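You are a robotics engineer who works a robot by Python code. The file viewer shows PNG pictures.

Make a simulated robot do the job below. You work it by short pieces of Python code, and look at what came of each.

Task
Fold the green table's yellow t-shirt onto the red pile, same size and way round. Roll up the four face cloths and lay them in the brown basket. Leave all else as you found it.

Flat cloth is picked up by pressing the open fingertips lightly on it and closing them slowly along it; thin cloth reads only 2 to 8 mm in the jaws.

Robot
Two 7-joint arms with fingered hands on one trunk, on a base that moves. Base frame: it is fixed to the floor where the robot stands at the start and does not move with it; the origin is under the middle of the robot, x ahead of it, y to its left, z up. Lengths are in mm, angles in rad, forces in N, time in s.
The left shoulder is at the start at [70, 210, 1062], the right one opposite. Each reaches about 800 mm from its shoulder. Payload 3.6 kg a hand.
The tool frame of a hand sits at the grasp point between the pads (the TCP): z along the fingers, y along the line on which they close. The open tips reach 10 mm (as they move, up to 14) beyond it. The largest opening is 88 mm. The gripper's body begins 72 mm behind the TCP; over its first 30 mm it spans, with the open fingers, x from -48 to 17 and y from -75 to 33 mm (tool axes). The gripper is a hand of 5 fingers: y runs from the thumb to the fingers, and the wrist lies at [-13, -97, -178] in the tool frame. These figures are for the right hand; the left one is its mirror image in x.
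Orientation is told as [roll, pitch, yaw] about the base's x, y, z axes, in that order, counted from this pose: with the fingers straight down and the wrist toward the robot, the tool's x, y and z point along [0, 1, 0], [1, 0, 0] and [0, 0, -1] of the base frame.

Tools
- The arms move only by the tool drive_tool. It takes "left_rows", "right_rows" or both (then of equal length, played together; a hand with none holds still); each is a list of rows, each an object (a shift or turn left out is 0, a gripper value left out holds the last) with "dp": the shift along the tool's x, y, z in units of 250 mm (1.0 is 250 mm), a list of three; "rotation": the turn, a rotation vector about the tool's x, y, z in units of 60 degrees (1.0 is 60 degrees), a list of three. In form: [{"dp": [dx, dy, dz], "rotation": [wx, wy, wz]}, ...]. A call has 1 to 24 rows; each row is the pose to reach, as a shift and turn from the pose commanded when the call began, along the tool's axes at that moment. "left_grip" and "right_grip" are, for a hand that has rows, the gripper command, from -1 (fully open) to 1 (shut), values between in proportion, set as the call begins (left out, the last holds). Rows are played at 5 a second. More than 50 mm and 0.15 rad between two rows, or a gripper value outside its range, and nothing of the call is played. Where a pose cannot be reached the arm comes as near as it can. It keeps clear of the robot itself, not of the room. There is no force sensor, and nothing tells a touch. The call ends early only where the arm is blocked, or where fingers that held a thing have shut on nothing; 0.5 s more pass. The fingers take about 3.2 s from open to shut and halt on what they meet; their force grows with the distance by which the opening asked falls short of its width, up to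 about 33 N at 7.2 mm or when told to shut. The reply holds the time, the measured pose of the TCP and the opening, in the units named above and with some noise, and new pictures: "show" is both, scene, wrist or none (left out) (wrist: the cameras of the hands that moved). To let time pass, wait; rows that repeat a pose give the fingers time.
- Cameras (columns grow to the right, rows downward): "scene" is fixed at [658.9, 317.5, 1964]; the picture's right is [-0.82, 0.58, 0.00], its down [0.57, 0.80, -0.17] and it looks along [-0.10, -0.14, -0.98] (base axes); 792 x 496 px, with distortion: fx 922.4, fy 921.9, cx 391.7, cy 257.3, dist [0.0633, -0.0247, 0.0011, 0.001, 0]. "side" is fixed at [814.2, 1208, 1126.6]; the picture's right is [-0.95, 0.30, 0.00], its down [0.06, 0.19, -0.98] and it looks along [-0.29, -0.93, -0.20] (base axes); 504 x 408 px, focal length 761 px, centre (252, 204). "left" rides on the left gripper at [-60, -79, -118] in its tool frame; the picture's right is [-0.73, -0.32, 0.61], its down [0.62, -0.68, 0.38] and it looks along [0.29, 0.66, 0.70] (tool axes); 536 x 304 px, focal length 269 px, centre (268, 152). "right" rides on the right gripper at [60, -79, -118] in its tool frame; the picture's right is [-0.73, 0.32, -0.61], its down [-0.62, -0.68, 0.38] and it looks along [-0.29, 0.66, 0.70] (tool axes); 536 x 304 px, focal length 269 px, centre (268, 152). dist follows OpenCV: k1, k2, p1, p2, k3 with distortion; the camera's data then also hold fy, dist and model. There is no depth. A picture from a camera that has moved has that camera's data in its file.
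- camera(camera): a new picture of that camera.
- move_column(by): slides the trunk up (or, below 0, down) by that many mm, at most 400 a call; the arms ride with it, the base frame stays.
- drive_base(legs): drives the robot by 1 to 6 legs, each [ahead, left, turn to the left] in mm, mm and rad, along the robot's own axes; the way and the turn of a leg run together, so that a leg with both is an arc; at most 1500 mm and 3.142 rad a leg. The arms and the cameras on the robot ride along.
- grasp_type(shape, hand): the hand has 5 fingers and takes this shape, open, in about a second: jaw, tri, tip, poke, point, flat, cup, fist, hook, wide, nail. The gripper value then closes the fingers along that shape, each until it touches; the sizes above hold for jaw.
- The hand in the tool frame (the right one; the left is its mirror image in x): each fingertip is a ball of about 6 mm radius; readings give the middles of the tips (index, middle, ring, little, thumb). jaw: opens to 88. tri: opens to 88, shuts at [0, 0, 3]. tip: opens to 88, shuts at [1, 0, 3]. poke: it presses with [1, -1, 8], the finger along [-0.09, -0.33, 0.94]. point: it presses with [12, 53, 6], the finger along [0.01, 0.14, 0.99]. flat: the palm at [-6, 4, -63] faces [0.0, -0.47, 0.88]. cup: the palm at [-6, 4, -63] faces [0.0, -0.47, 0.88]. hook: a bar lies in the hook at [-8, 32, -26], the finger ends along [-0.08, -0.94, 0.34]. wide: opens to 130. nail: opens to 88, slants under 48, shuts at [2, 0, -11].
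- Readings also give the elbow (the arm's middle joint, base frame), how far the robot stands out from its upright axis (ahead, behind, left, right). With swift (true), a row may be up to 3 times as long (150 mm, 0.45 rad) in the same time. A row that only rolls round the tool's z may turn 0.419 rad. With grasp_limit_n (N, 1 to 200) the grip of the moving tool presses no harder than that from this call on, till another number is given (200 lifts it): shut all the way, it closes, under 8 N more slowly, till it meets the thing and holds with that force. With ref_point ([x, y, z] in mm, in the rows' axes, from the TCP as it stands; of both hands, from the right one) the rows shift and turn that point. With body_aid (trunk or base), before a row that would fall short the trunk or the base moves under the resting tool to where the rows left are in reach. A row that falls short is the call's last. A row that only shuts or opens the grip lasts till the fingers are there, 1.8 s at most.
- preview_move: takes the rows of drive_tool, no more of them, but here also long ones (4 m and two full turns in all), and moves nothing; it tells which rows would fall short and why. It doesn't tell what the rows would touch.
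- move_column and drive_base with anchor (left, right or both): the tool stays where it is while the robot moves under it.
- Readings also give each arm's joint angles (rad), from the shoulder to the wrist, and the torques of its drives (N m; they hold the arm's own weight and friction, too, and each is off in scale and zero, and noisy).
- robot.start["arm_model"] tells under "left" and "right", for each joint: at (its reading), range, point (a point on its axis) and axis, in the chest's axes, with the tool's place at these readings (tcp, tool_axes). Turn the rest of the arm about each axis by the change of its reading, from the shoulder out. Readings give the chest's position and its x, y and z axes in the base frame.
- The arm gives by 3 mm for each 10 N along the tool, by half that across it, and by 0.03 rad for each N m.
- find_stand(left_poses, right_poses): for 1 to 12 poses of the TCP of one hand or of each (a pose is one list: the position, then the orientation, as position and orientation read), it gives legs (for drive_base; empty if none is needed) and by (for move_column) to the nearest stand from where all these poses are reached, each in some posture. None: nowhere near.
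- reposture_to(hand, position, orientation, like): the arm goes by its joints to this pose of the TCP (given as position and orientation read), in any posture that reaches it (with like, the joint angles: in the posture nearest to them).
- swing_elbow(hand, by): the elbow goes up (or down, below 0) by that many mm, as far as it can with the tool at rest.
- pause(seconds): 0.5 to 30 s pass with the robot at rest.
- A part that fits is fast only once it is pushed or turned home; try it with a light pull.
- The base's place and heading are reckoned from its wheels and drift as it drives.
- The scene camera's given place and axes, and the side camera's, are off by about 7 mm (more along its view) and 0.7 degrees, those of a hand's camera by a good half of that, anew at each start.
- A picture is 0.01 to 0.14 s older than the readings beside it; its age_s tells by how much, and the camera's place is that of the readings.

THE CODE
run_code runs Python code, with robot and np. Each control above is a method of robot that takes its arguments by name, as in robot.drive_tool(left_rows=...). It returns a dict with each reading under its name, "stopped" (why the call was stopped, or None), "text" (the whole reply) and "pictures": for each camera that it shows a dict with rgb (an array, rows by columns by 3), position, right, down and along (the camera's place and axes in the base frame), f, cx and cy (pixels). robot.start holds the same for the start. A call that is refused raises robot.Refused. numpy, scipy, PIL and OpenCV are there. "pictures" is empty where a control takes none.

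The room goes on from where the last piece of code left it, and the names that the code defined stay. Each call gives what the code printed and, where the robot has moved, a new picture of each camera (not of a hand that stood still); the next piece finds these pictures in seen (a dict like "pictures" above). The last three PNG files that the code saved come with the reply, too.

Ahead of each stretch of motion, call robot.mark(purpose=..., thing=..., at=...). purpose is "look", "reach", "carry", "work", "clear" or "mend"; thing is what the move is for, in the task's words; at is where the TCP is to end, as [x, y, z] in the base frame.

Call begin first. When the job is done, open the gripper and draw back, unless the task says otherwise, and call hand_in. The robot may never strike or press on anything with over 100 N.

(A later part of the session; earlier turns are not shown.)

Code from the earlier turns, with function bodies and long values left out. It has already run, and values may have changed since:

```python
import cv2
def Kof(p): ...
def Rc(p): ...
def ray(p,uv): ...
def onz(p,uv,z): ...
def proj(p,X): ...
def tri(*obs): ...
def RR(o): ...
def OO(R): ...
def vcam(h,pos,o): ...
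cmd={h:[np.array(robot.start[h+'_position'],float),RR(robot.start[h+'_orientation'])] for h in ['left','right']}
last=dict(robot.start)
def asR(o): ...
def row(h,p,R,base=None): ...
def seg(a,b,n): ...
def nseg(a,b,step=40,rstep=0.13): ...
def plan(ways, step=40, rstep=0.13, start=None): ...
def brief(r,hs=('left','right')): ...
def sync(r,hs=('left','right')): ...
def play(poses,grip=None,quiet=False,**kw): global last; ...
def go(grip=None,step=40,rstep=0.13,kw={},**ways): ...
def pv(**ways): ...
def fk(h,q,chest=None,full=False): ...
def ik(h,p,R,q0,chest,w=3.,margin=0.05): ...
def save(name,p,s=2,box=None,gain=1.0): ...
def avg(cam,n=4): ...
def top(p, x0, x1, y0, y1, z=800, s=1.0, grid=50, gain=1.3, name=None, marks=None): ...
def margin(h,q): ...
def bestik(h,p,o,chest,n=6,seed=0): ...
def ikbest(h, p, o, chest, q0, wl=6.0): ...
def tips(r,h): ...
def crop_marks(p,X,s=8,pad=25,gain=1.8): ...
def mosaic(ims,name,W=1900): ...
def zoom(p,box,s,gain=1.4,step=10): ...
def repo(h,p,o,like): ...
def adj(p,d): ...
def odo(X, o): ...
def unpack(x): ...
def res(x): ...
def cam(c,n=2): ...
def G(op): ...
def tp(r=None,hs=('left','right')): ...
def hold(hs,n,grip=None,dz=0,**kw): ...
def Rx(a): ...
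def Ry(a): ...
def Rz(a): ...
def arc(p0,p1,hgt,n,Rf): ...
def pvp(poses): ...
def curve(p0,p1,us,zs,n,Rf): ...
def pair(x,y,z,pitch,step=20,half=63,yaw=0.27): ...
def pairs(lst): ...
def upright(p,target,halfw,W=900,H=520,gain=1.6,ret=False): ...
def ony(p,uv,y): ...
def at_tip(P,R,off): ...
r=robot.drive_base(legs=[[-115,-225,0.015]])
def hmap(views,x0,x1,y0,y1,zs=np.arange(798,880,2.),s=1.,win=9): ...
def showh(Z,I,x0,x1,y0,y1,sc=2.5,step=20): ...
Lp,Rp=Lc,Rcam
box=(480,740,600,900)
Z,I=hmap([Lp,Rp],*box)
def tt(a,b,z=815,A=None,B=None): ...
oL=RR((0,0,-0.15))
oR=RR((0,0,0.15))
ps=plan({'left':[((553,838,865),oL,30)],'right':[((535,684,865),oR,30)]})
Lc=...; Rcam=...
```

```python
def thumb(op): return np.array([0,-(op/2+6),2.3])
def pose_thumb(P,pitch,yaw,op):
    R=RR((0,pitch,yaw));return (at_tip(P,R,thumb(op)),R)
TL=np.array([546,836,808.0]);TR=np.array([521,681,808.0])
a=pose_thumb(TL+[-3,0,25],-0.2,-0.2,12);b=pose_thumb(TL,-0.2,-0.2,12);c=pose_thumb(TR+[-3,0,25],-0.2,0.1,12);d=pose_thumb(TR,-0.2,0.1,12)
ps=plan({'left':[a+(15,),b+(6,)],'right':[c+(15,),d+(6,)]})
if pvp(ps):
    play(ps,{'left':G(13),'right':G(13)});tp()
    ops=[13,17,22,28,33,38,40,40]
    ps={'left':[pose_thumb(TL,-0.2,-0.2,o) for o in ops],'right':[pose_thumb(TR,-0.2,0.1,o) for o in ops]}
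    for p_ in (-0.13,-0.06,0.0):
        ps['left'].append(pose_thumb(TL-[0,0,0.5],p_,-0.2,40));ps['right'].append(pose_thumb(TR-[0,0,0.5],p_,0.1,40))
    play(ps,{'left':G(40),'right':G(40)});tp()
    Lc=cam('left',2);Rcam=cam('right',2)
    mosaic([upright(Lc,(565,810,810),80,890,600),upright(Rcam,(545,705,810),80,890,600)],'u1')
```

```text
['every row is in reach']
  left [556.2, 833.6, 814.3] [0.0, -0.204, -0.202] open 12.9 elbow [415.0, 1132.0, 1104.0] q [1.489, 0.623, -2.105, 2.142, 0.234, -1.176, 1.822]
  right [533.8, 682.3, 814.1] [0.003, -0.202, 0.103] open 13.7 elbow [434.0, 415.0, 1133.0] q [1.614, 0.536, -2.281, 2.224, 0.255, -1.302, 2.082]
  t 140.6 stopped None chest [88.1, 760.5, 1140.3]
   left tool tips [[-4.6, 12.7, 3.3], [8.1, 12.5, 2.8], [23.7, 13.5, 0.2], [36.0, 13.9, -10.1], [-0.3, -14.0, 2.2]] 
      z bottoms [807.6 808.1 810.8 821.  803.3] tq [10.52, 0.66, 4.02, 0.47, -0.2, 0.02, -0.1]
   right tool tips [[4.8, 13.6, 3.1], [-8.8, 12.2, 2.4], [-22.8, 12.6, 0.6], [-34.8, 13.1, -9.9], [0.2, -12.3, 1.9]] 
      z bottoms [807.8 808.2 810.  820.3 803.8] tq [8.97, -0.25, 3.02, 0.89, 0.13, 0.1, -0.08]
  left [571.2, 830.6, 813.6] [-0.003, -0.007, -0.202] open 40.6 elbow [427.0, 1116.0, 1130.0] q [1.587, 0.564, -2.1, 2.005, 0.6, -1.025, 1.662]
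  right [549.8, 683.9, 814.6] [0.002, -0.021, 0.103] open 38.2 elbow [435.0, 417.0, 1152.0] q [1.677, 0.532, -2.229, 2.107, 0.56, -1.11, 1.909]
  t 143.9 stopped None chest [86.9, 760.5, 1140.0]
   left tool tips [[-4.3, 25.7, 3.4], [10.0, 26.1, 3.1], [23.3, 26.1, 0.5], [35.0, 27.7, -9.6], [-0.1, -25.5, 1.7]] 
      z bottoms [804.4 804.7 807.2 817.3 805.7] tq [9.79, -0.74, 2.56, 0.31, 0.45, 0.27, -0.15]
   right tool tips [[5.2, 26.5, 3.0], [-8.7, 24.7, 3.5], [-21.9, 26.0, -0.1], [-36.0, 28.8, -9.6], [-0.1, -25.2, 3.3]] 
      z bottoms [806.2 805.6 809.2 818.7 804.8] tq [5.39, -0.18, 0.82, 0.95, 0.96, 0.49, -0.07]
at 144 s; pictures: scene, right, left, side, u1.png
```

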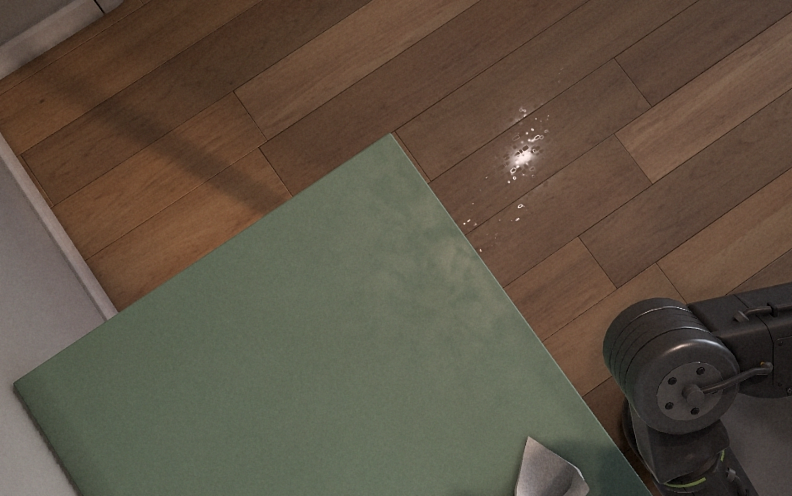

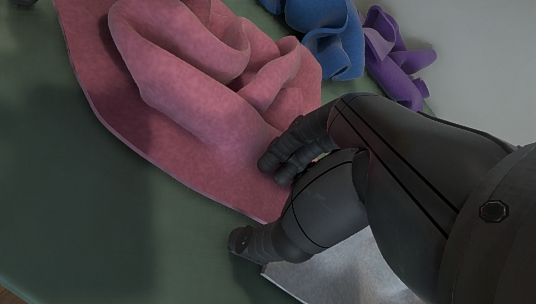

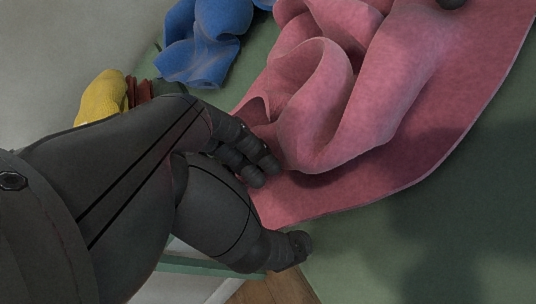

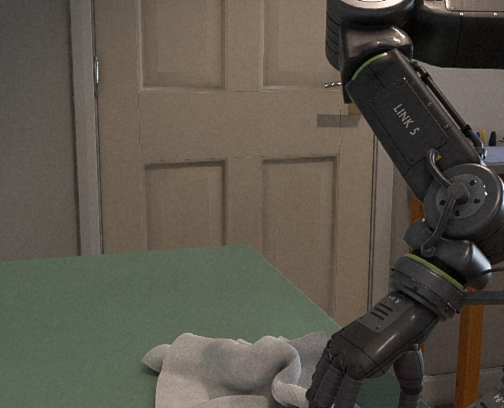

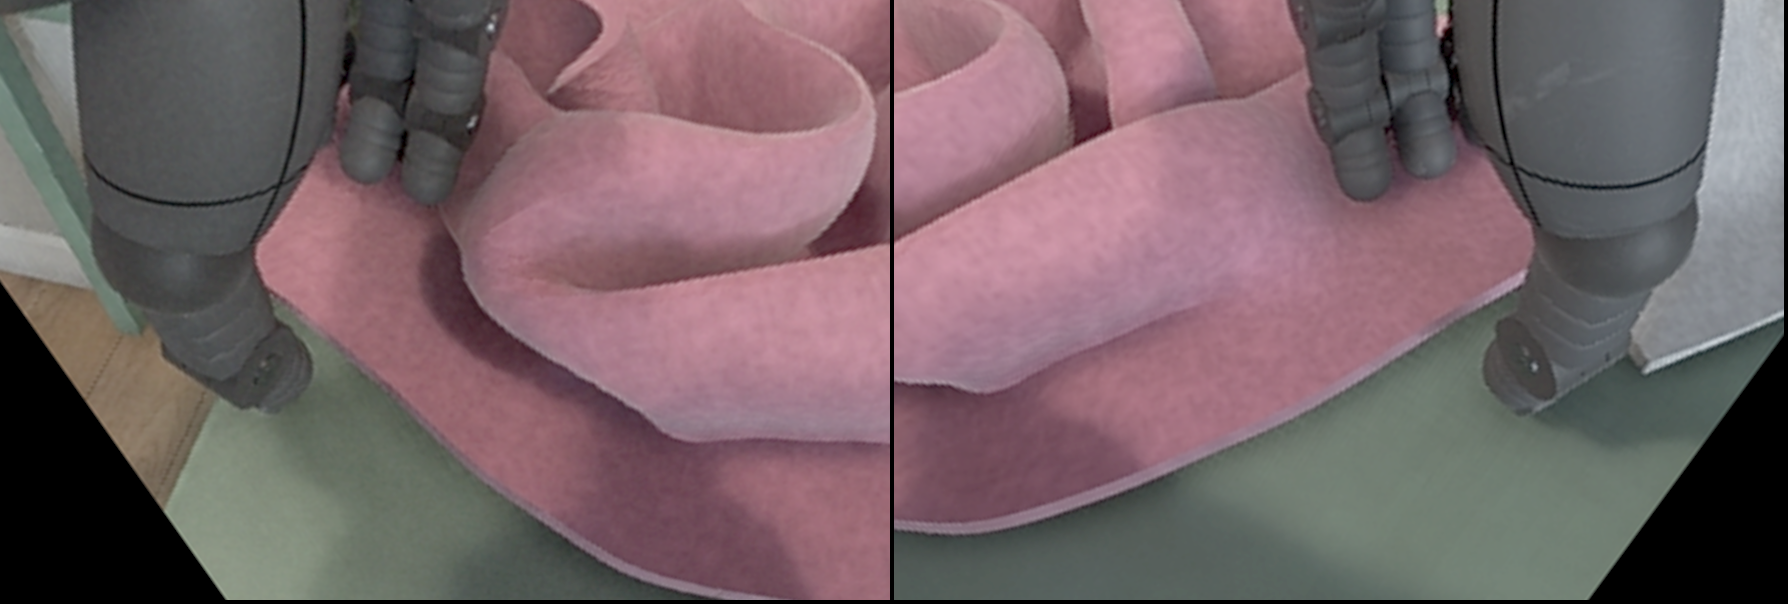

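```python
pL=cmd['left'][0].copy();pR=cmd['right'][0].copy()
go(left=[((pL[0]+1,pL[1],811.0),(0,-0.07,-0.2))],right=[((pR[0]+3,pR[1],811.5),(0,-0.08,0.1))],kw=dict(quiet=True))
hold(['left','right'],8,{'left':1,'right':1});tp()
Lc=cam('left',2);Rcam=cam('right',2)
mosaic([upright(Lc,(565,800,810),80,890,600),upright(Rcam,(545,715,810),80,890,600)],'u1')
```

```text
left [571.8, 829.6, 813.5] [-0.002, -0.07, -0.203] open 0.0 elbow [424.0, 1119.0, 1122.0] q [1.56, 0.578, -2.096, 2.035, 0.489, -1.061, 1.716]
  right [551.9, 684.2, 813.9] [0.007, -0.086, 0.101] open 0.0 elbow [434.0, 415.0, 1144.0] q [1.649, 0.539, -2.229, 2.129, 0.456, -1.155, 1.958]
  t 148.5 stopped None chest [87.9, 760.3, 1139.8]
   left tool tips [[-5.1, 4.1, 4.2], [9.1, 1.9, 4.2], [23.0, -1.1, 1.0], [36.6, 0.0, -9.9], [0.6, -8.1, 3.4]] 
      z bottoms [803.6 803.4 806.4 817.3 803.5] tq [10.03, 0.72, 2.38, 0.01, 0.24, -0.08, -0.07]
   right tool tips [[5.2, 14.0, 4.3], [-9.5, -6.7, -1.8], [-22.5, 1.4, 0.4], [-36.3, 2.3, -11.0], [0.4, 3.5, 1.1]] 
      z bottoms [804.9 809.1 807.5 818.8 807.1] tq [8.46, -0.45, 2.46, 0.79, 0.39, 0.11, -0.14]
at 149 s; pictures: scene, right, left, side, u1.png
```

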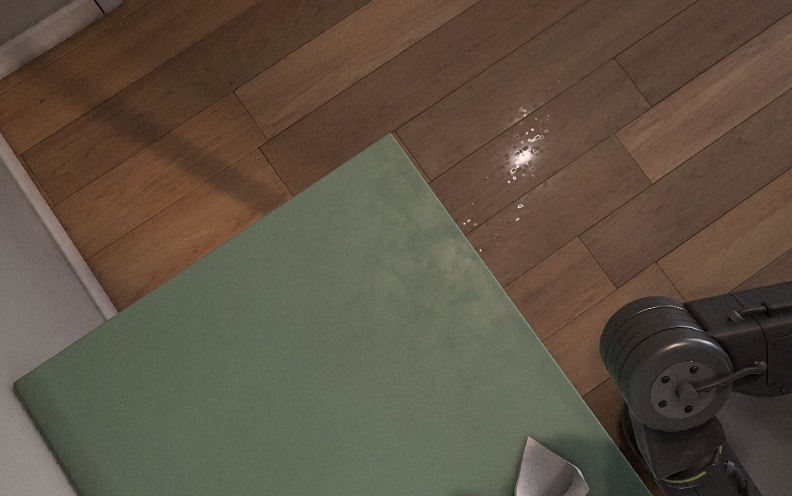

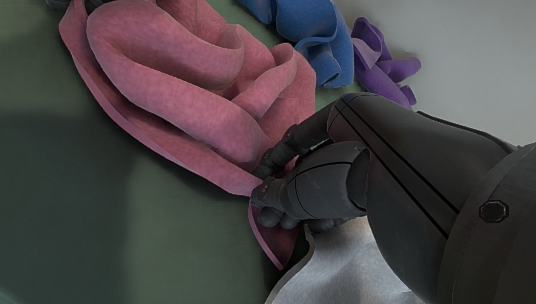

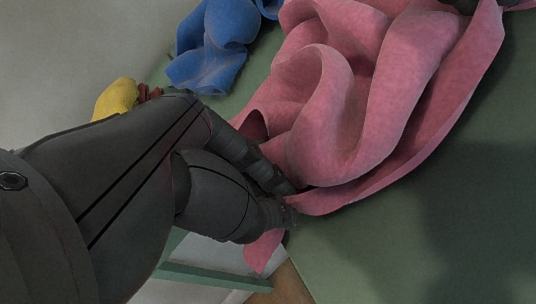

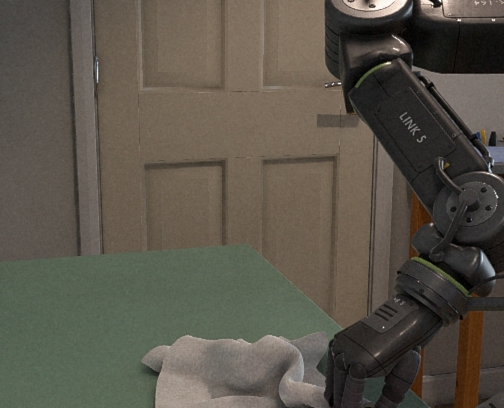

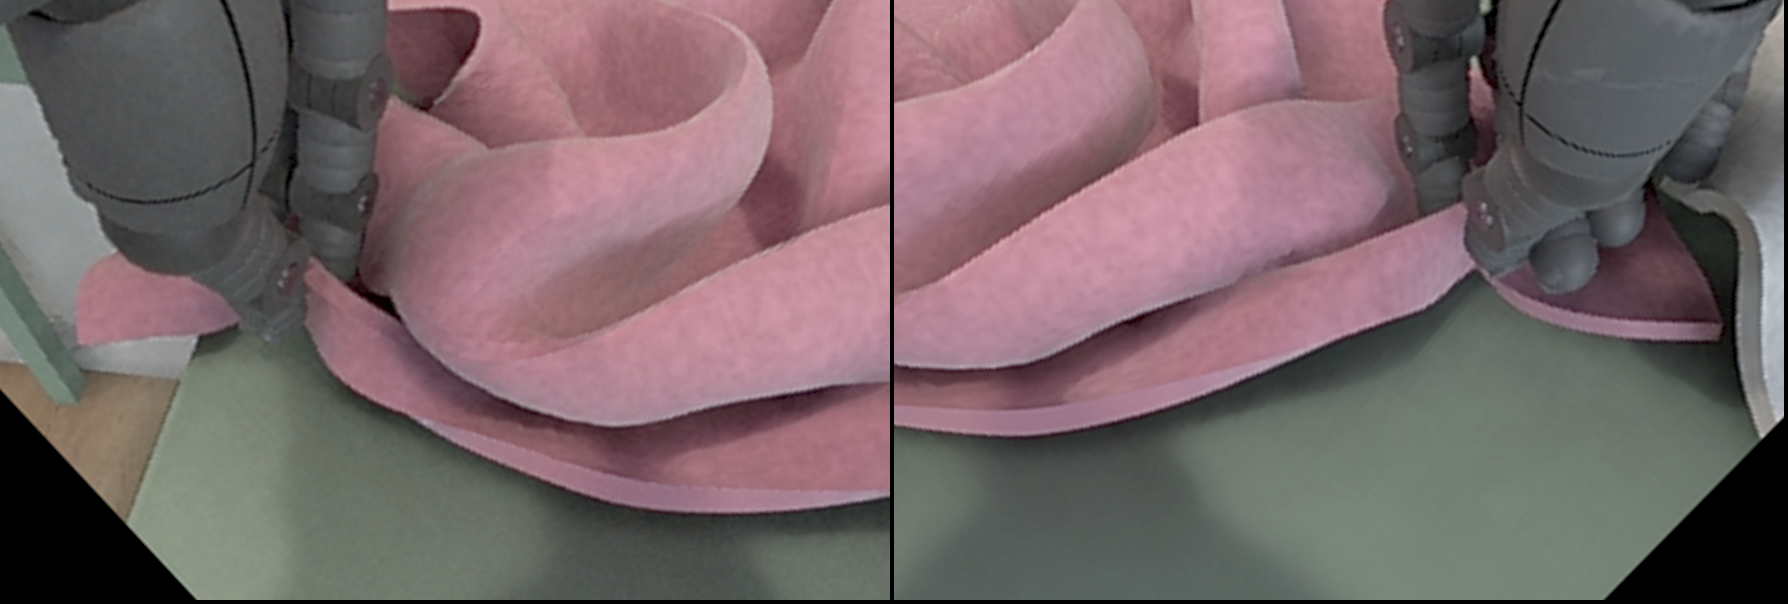

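```python
ps=plan(pairs([(560,757,850,-0.08,14,76,0.15),(585,757,980,-0.15,25,78,0.12),(610,757,1120,-0.3,25,79,0.1)]))
if pvp(ps):
    robot.mark(purpose='carry',thing='pink face cloth, to the free part of the table',at=[610,836,1120])
    play(ps);tp()
```

```text
['every row is in reach']
  left [609.8, 836.0, 1120.4] [0.035, -0.297, -0.108] open 0.0 elbow [365.0, 1132.0, 1298.0] q [2.25, 0.632, -1.904, 2.089, 1.124, -1.204, 1.473]
  right [612.6, 677.8, 1119.3] [-0.03, -0.298, 0.105] open 0.0 elbow [359.0, 386.0, 1305.0] q [2.304, 0.656, -1.974, 2.103, 1.131, -1.159, 1.487]
  t 152.1 stopped None chest [89.2, 760.4, 1139.7]
   left tool tips [[-5.1, 4.1, 4.2], [10.4, 0.5, 3.3], [23.0, -1.1, 1.0], [36.6, 0.0, -9.9], [0.6, -8.1, 3.4]] 
      z bottoms [1111.4 1111.7 1113.9 1125.1 1108.8] tq [11.97, -0.9, 4.72, -2.98, -0.65, -0.04, 0.0]
   right tool tips [[5.9, 14.2, 3.1], [-9.5, -6.7, -1.8], [-22.5, 1.4, 0.4], [-36.3, 2.3, -11.0], [-1.6, 4.7, 0.7]] 
      z bottoms [1114.3 1113.3 1114.  1125.5 1114.1] tq [9.67, -0.71, 5.26, -2.48, -0.71, 0.04, 0.08]
at 152 s; pictures: scene, right, left, side
```

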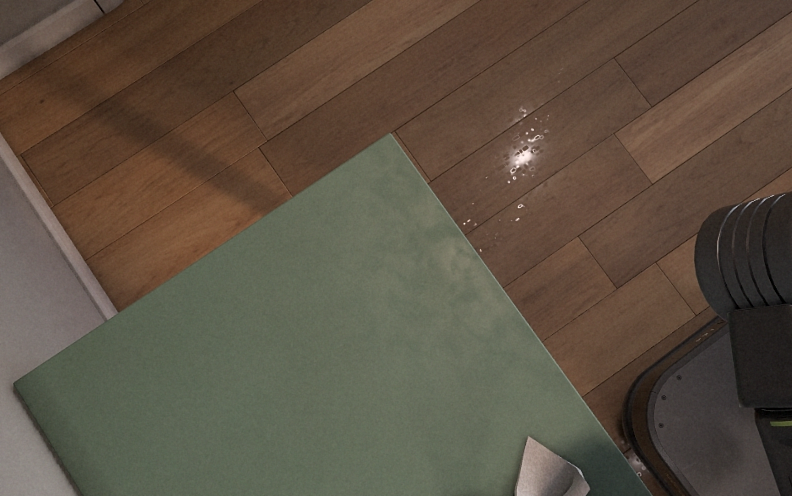

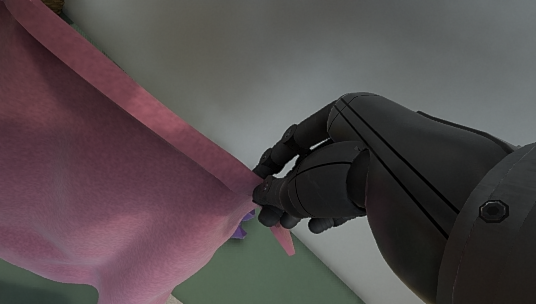

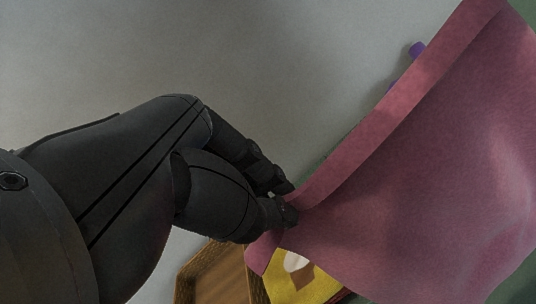

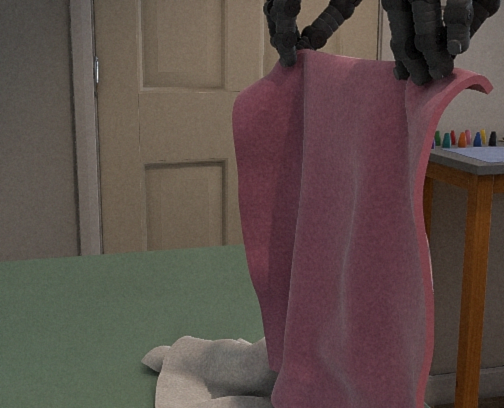

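```python
r=robot.drive_base(legs=[[0,-515,0]]);last.update(r);sync(r);print(r['robot x, y, heading'],r['stopped'],r['left_position'],r['right_position'])
yc=round((r['left_position'][1]+r['right_position'][1])/2)
ps=plan(pairs([(545,yc,1040,-0.3,25,79,0.1),(555,yc,1005,-0.28,15,79,0.1),(610,yc,970,-0.2,18,79,0.1),(700,yc,885,-0.15,20,79,0.1),(760,yc,830,-0.2,16,79,0.1),(778,yc,820,-0.3,9,79,0.1)]))
if pvp(ps):
    robot.mark(purpose='work',thing='pink face cloth, lay it out flat',at=[778,yc+79,820])
    play(ps);tp()
    S=cam('scene');D=cam('side',3);Lc=cam('left',2);Rcam=cam('right',2)
    mosaic([top(S,480,880,60,420,804,1.6),upright(D,(700,yc,820),170,1200,500),upright(Lc,(775,yc,815),110,890,500),upright(Rcam,(775,yc,815),110,890,500)],'u1')
```

```text
[88.3, 252.5, -0.001] None [611.4, 321.0, 1120.3] [612.1, 162.9, 1119.1]
Traceback (most recent call last):
  File "code54", line 5, in <module>
    if pvp(ps):
       ~~~^^^^
  File "code22", line 11, in pvp
    r=robot.preview_move(**{h+'_rows':[row(h,*x) for x in v] for h,v in poses.items()});t=r['text'].split('\n')
Refused: the rows must be a list of 1 to 24 entries
at 160 s; pictures: scene, right, left, side
```

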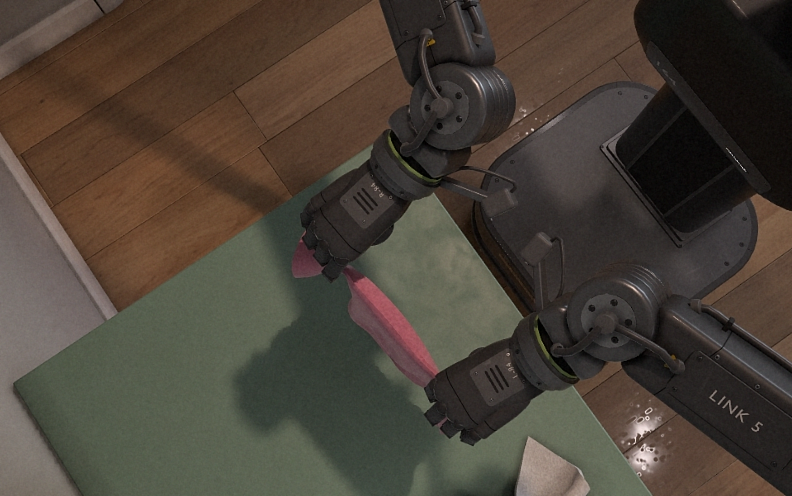

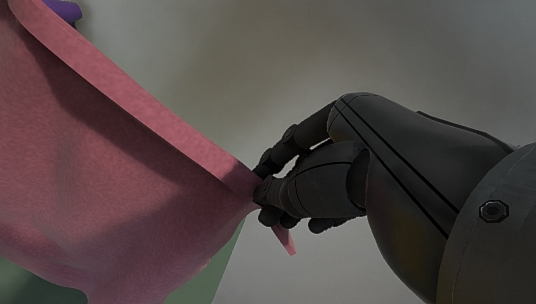

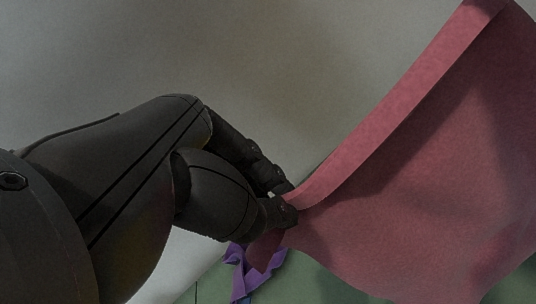

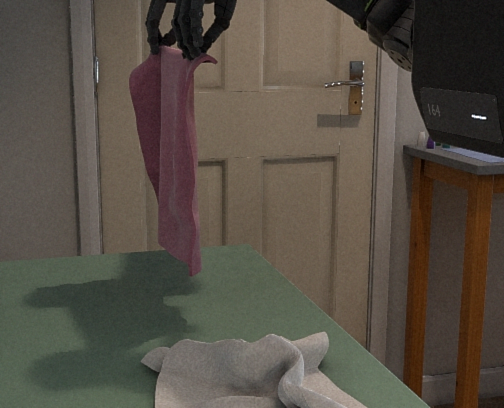

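```python
def pvp(poses):
    n=len(next(iter(poses.values())));idx=np.unique(np.linspace(0,n-1,min(n,24)).round().astype(int))
    r=robot.preview_move(**{h+'_rows':[row(h,*v[i]) for i in idx] for h,v in poses.items()});t=r['text'].split('\n')
    ok='every row' in r['text']
    if not ok: print([x for x in t if 'fingertips' not in x])
    return ok
D=cam('side',2);b=ony(D,(195,275),355);print(b,ony(D,(160,245),130))
Lh=1120-b[2];print('hang',Lh)
z0=802+Lh
ps=plan(pairs([(535,yc,z0+25,-0.3,25,79,0.1),(545,yc,z0-10,-0.28,15,79,0.1),(605,yc,z0-48,-0.2,18,79,0.1),(700,yc,893,-0.15,20,79,0.1),(762,yc,832,-0.2,16,79,0.1),(782,yc,821,-0.3,9,79,0.1)]))
if pvp(ps):
    robot.mark(purpose='work',thing='pink face cloth, lay it out flat',at=[782,yc+79,821])
    play(ps);tp()
    S=cam('scene');D=cam('side',3);Lc=cam('left',2);Rcam=cam('right',2)
    mosaic([top(S,480,880,60,420,804,1.6),upright(D,(700,yc,820),170,1200,500),upright(Lc,(775,yc,815),110,890,500),upright(Rcam,(775,yc,815),110,890,500)],'u1')
```

```text
[617.6 355.  860.1] [618.  130.  838.9]
hang 259.87429217604154
  left [782.5, 323.0, 821.4] [0.028, -0.295, -0.105] open 0.0 elbow [458.0, 527.0, 1111.0] q [1.531, 0.291, -2.117, 1.232, 0.52, -0.693, 1.656]
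  right [782.3, 165.1, 820.9] [-0.033, -0.297, 0.108] open 0.0 elbow [454.0, -35.0, 1110.0] q [1.525, 0.335, -2.105, 1.253, 0.499, -0.681, 1.637]
  t 169.7 stopped None chest [91.7, 253.1, 1138.1]
   left tool tips [[-5.1, 4.1, 4.2], [10.4, 0.5, 3.3], [23.0, -1.1, 1.0], [36.6, 0.0, -9.9], [0.6, -8.1, 3.4]] 
      z bottoms [812.4 812.7 814.7 825.8 809.8] tq [16.04, 1.06, 4.41, -1.65, -0.47, -0.12, 0.05]
   right tool tips [[5.9, 14.2, 3.1], [-9.5, -6.7, -1.8], [-22.5, 1.4, 0.4], [-36.3, 2.3, -11.0], [-0.9, 5.3, 1.2]] 
      z bottoms [815.9 815.  815.6 827.2 815.3] tq [14.15, 0.69, 4.85, -0.93, -0.5, -0.13, 0.04]
at 170 s; pictures: scene, right, left, side, u1.png
```

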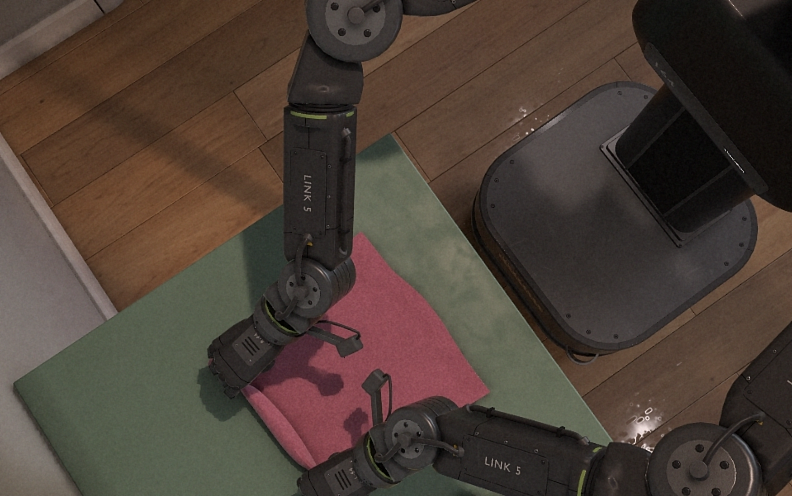

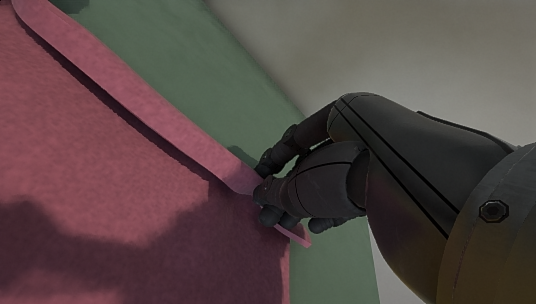

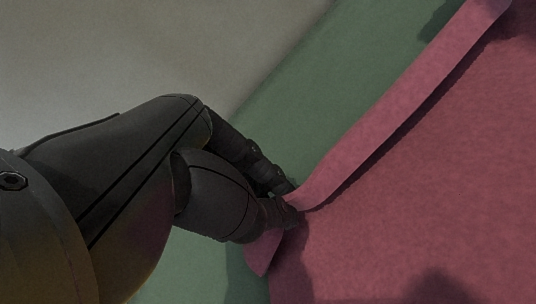

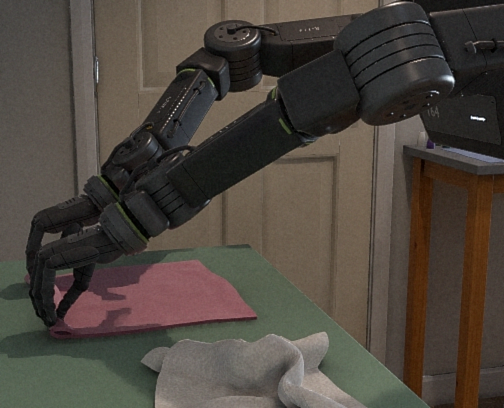

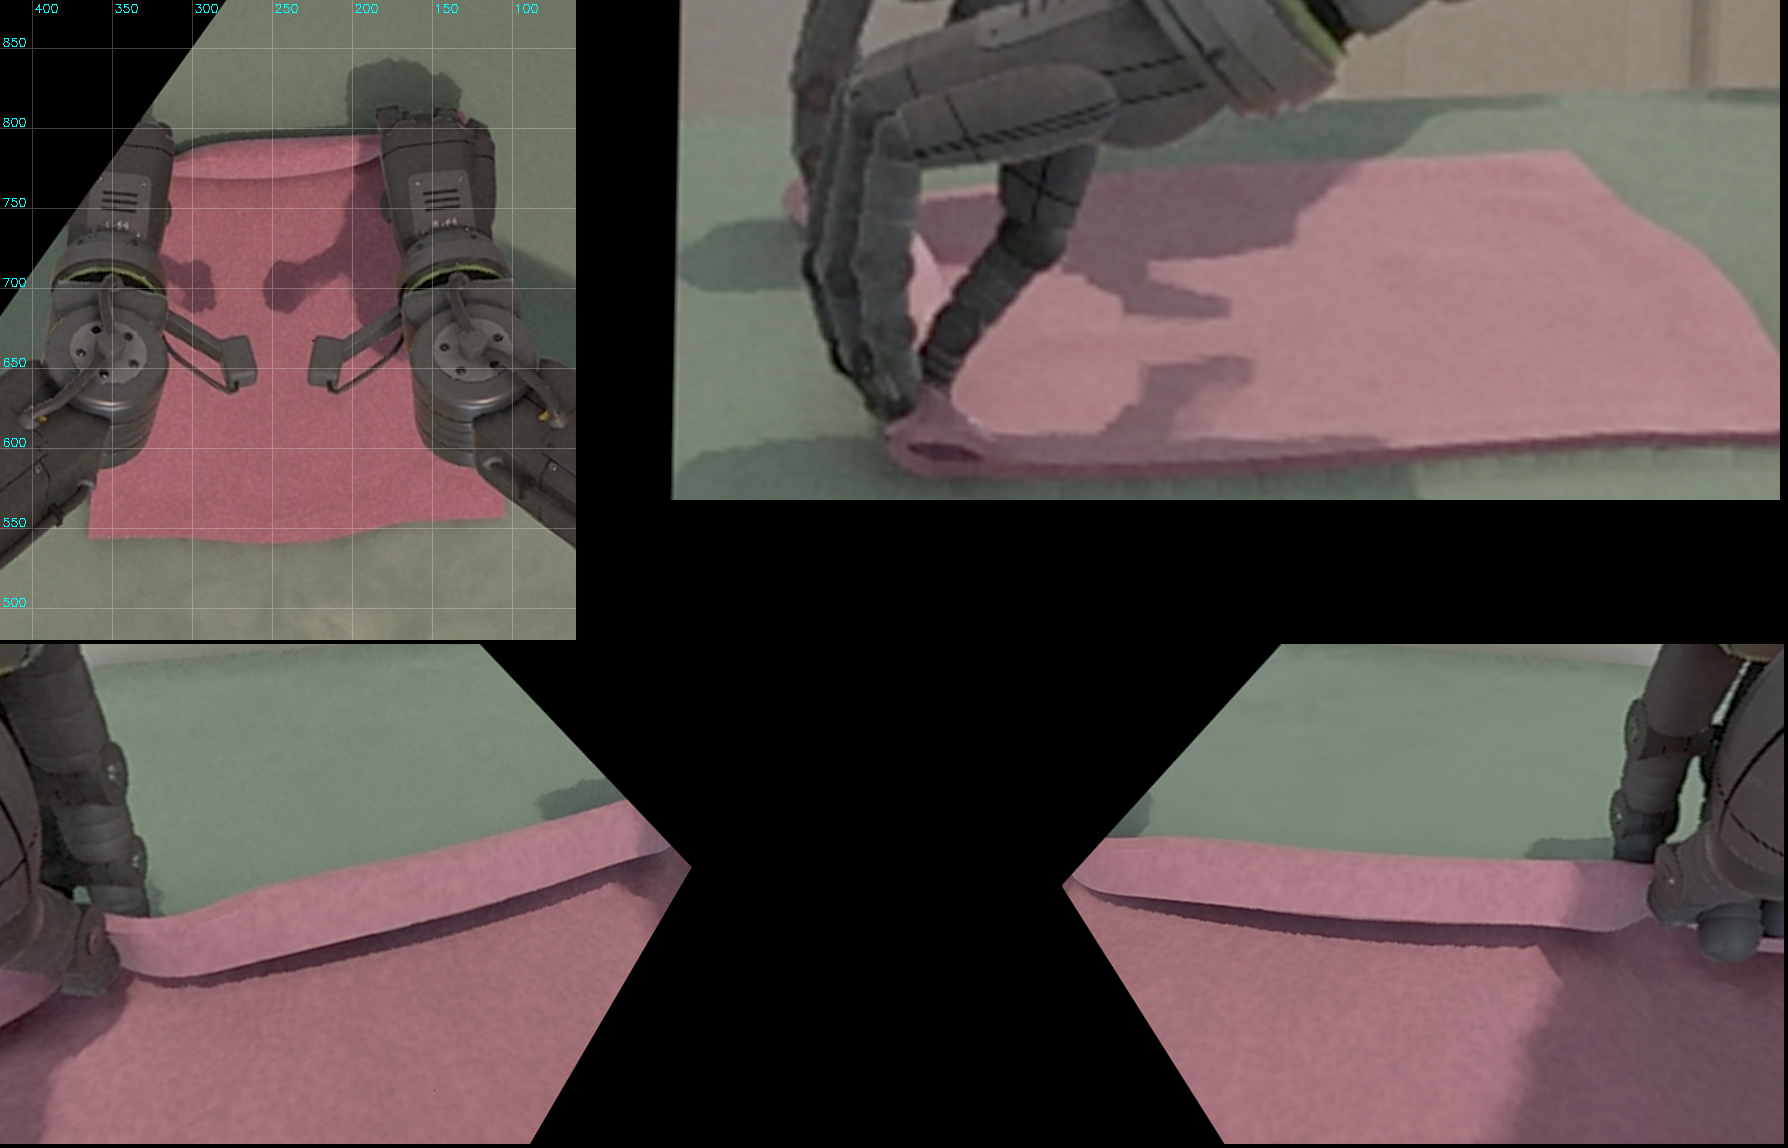

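```python
def look(xc,yc,zc=815,name='u1',hw=110):
    global S,D,Lc,Rcam
    S=cam('scene');D=cam('side',3);Lc=cam('left',2);Rcam=cam('right',2)
    mosaic([top(S,xc-150,xc+100,yc-165,yc+165,zc,2),upright(D,(xc,yc+125,zc),90,1130,500),upright(Lc,(xc,yc+20,zc),hw,890,420),upright(Rcam,(xc,yc-20,zc),hw,890,420)],name)
robot.mark(purpose='work',thing='pink face cloth, start the roll',at=[772,yc+80,819])
ps=plan(pairs([(772,yc,819,-0.75,6,80,0.1)]),rstep=0.08)
if pvp(ps):
    play(ps);tp();look(775,yc)
```

```text
left [772.6, 323.7, 819.0] [0.091, -0.751, -0.136] open 0.0 elbow [445.0, 541.0, 1058.0] q [1.344, 0.34, -2.094, 1.339, -0.288, -1.033, 2.135]
  right [772.0, 164.6, 819.2] [-0.096, -0.749, 0.138] open 0.0 elbow [437.0, -53.0, 1052.0] q [1.312, 0.398, -2.035, 1.361, -0.332, -1.009, 2.094]
  t 171.4 stopped None chest [91.2, 253.1, 1139.0]
   left tool tips [[-5.0, 4.8, 4.0], [8.4, 1.9, 5.8], [23.0, -1.1, 1.0], [36.6, 0.0, -9.9], [-0.2, -7.3, 3.0]] 
      z bottoms [813.  810.6 813.  822.6 805.8] tq [14.57, -0.22, 3.58, -0.63, -0.39, -0.22, 0.03]
   right tool tips [[6.1, 15.1, 4.2], [-9.5, -6.7, -1.8], [-22.5, 1.4, 0.4], [-36.3, 2.3, -11.0], [-0.3, 5.1, 0.6]] 
      z bottoms [820.  810.6 815.4 825.3 816.3] tq [13.49, -0.25, 5.31, -0.27, -0.58, -0.58, 0.06]
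at 171 s; pictures: scene, right, left, side, u1.png
```

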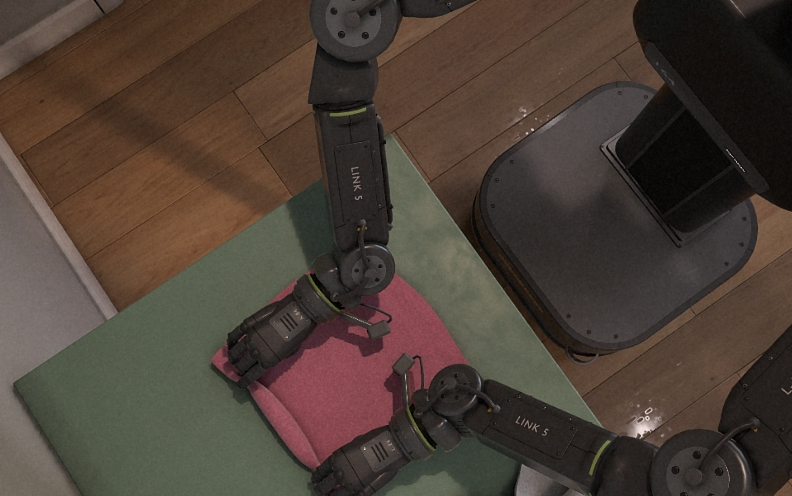

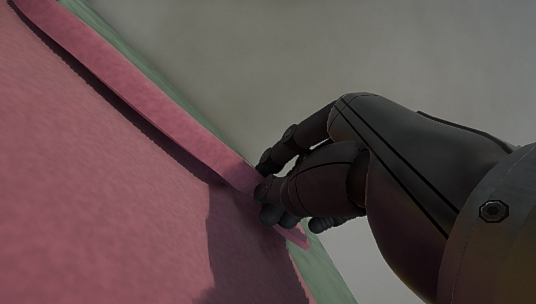

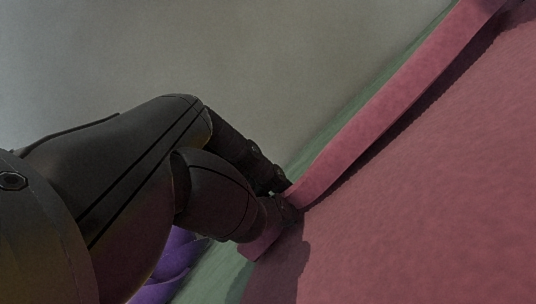

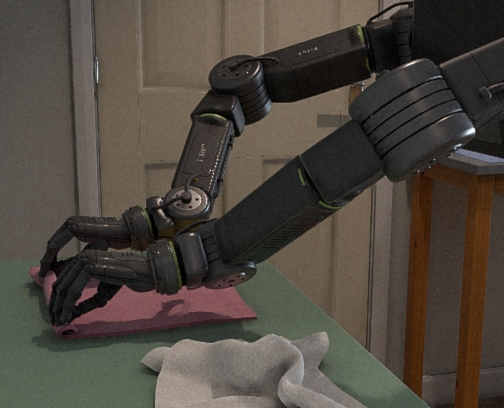

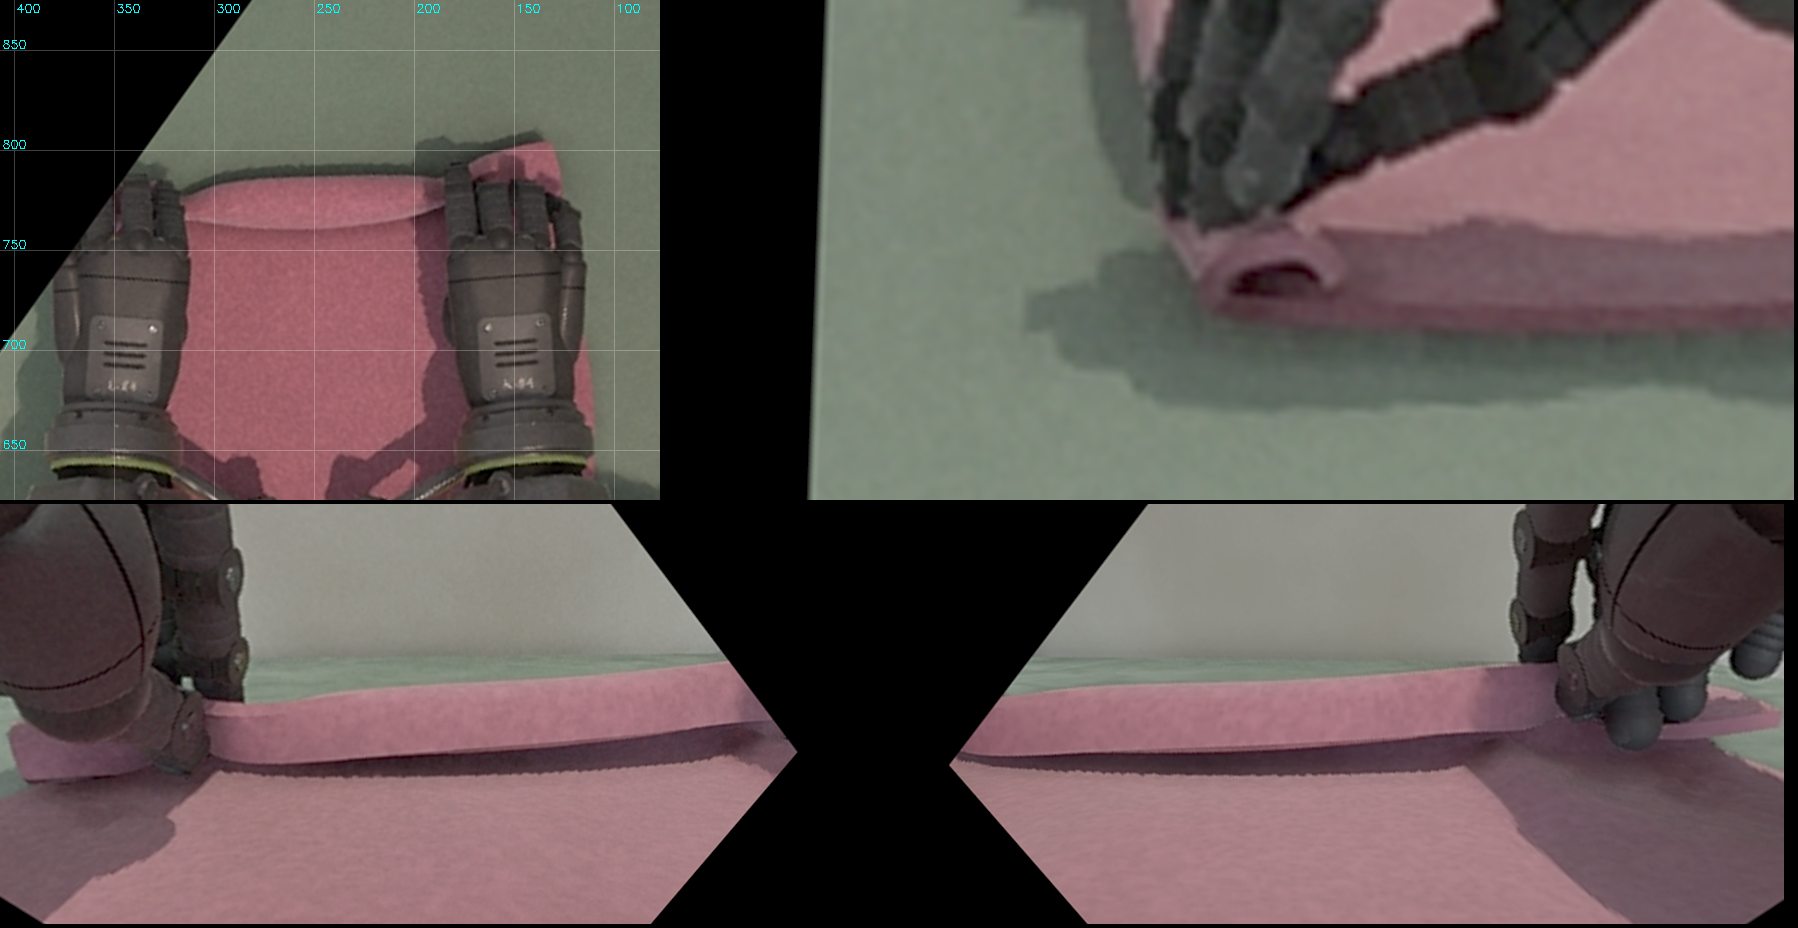

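```python
oL=cmd['left'][1];oR=cmd['right'][1]
go(left=[((768,324,818.5),oL,3)],right=[((760,165,815),oR,4)],kw=dict(quiet=True))
pL=cmd['left'][0].copy();pR=cmd['right'][0].copy()
go(left=[(pL+[-2,0,3],oL,2),(pL+[-5,0,11],oL,3)],right=[(pR+[-2,0,4],oR,2),(pR+[-5,0,14],oR,3)],grip={'left':G(20),'right':G(20)})
tp();look(765,yc)
```

```text
left [763.9, 326.3, 829.3] [0.089, -0.749, -0.134] open 21.8 elbow [443.0, 552.0, 1065.0] q [1.365, 0.377, -2.086, 1.417, -0.278, -1.066, 2.107]
  right [755.6, 167.3, 829.0] [-0.096, -0.749, 0.138] open 19.9 elbow [434.0, -64.0, 1056.0] q [1.325, 0.435, -2.021, 1.468, -0.321, -1.066, 2.053]
  t 174.6 stopped None chest [91.4, 253.1, 1138.9]
   left tool tips [[-4.7, 16.6, 3.2], [9.0, 16.2, 3.1], [23.9, 15.7, 1.2], [36.1, 18.2, -9.4], [0.0, -16.6, 2.1]] 
      z bottoms [832.  832.7 834.7 844.9 810.5] tq [15.08, 0.24, 4.59, -0.69, -0.54, -0.38, -0.03]
   right tool tips [[4.9, 17.1, 3.0], [-8.9, 16.4, 3.9], [-22.4, 15.4, 1.1], [-35.8, 17.6, -10.3], [-0.5, -16.8, 2.1]] 
      z bottoms [832.1 831.9 834.3 845.  810.1] tq [13.09, -0.05, 4.87, 0.53, -0.59, -0.31, 0.0]
at 175 s; pictures: scene, right, left, side, u1.png
```

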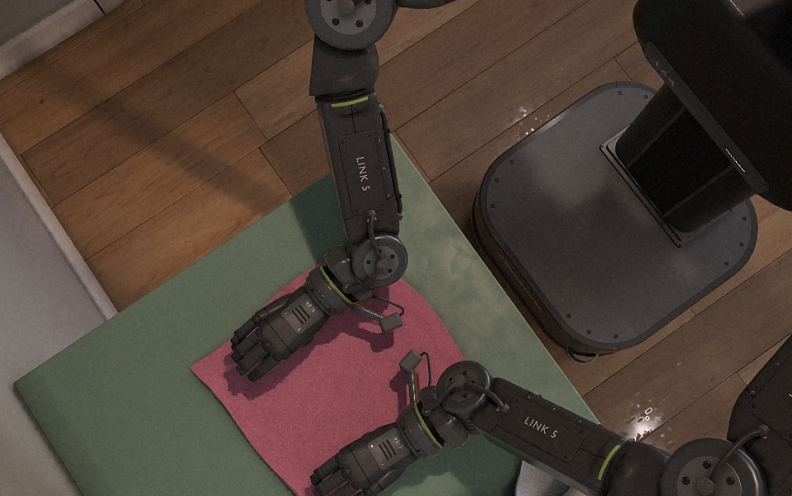

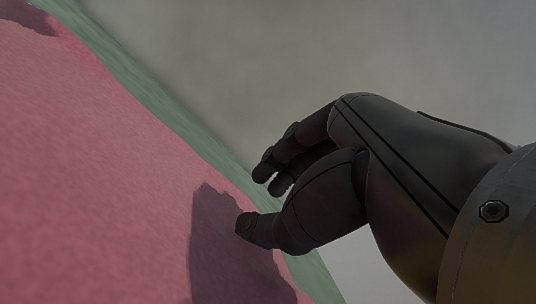

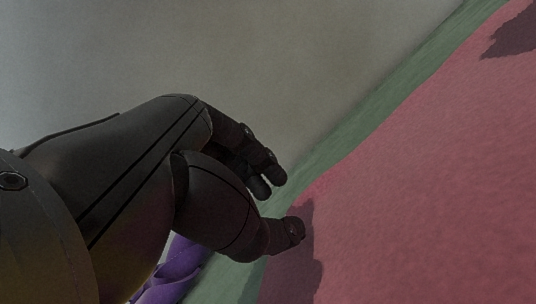

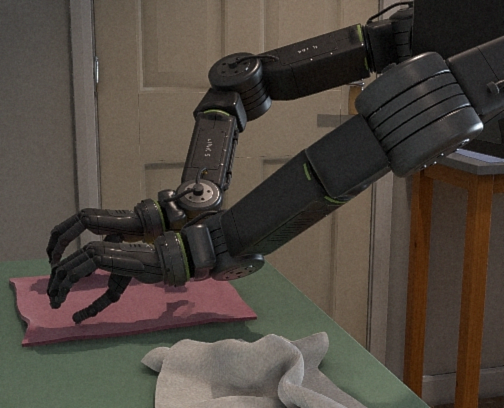

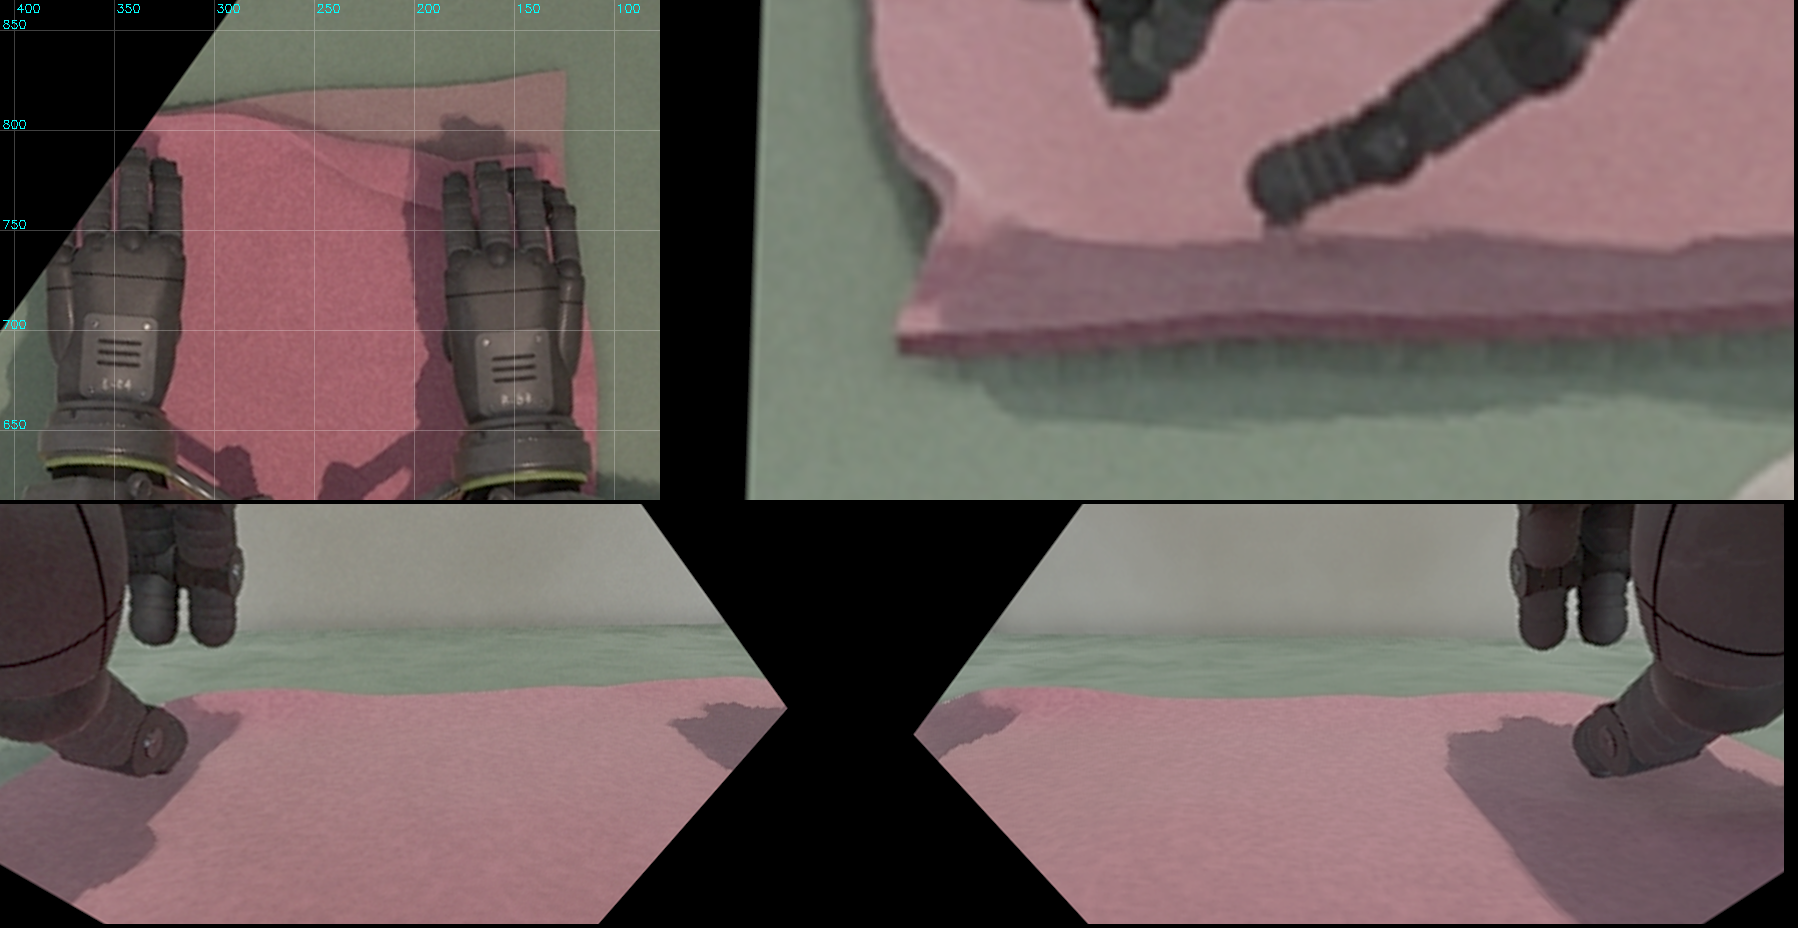

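```python
ps=plan({'left':[((740,324,870),(0,-0.5,-0.12),25),((590,308,865),(0,0,-0.2),35)],'right':[((735,165,870),(0,-0.5,0.12),25),((596,166,865),(0,0,0.2),35)]})
if pvp(ps):
    robot.mark(purpose='mend',thing='pink face cloth, start the roll anew',at=[581,308,812])
    play(ps,{'left':G(30),'right':G(30)})
    S=cam('scene');Lc=cam('left',2);Rcam=cam('right',2)
    mosaic([top(S,500,860,60,420,805,1.7),top(Lc,500,860,60,420,805,1.7),top(Rcam,500,860,60,420,805,1.7)],'u1')
```

```text
left [590.1, 309.8, 864.5] [-0.003, 0.0, -0.201] open 30.0 elbow [434.0, 594.1, 1180.0] q [1.777, 0.52, -2.129, 2.009, 0.794, -0.995, 1.641]
  right [596.0, 168.0, 865.9] [-0.002, -0.007, 0.202] open 28.5 elbow [420.0, -114.0, 1173.0] q [1.758, 0.613, -2.11, 2.021, 0.778, -0.979, 1.559]
  t 177.1 stopped None chest [90.8, 253.0, 1138.6]
at 177 s; pictures: scene, right, left, side, u1.png
```

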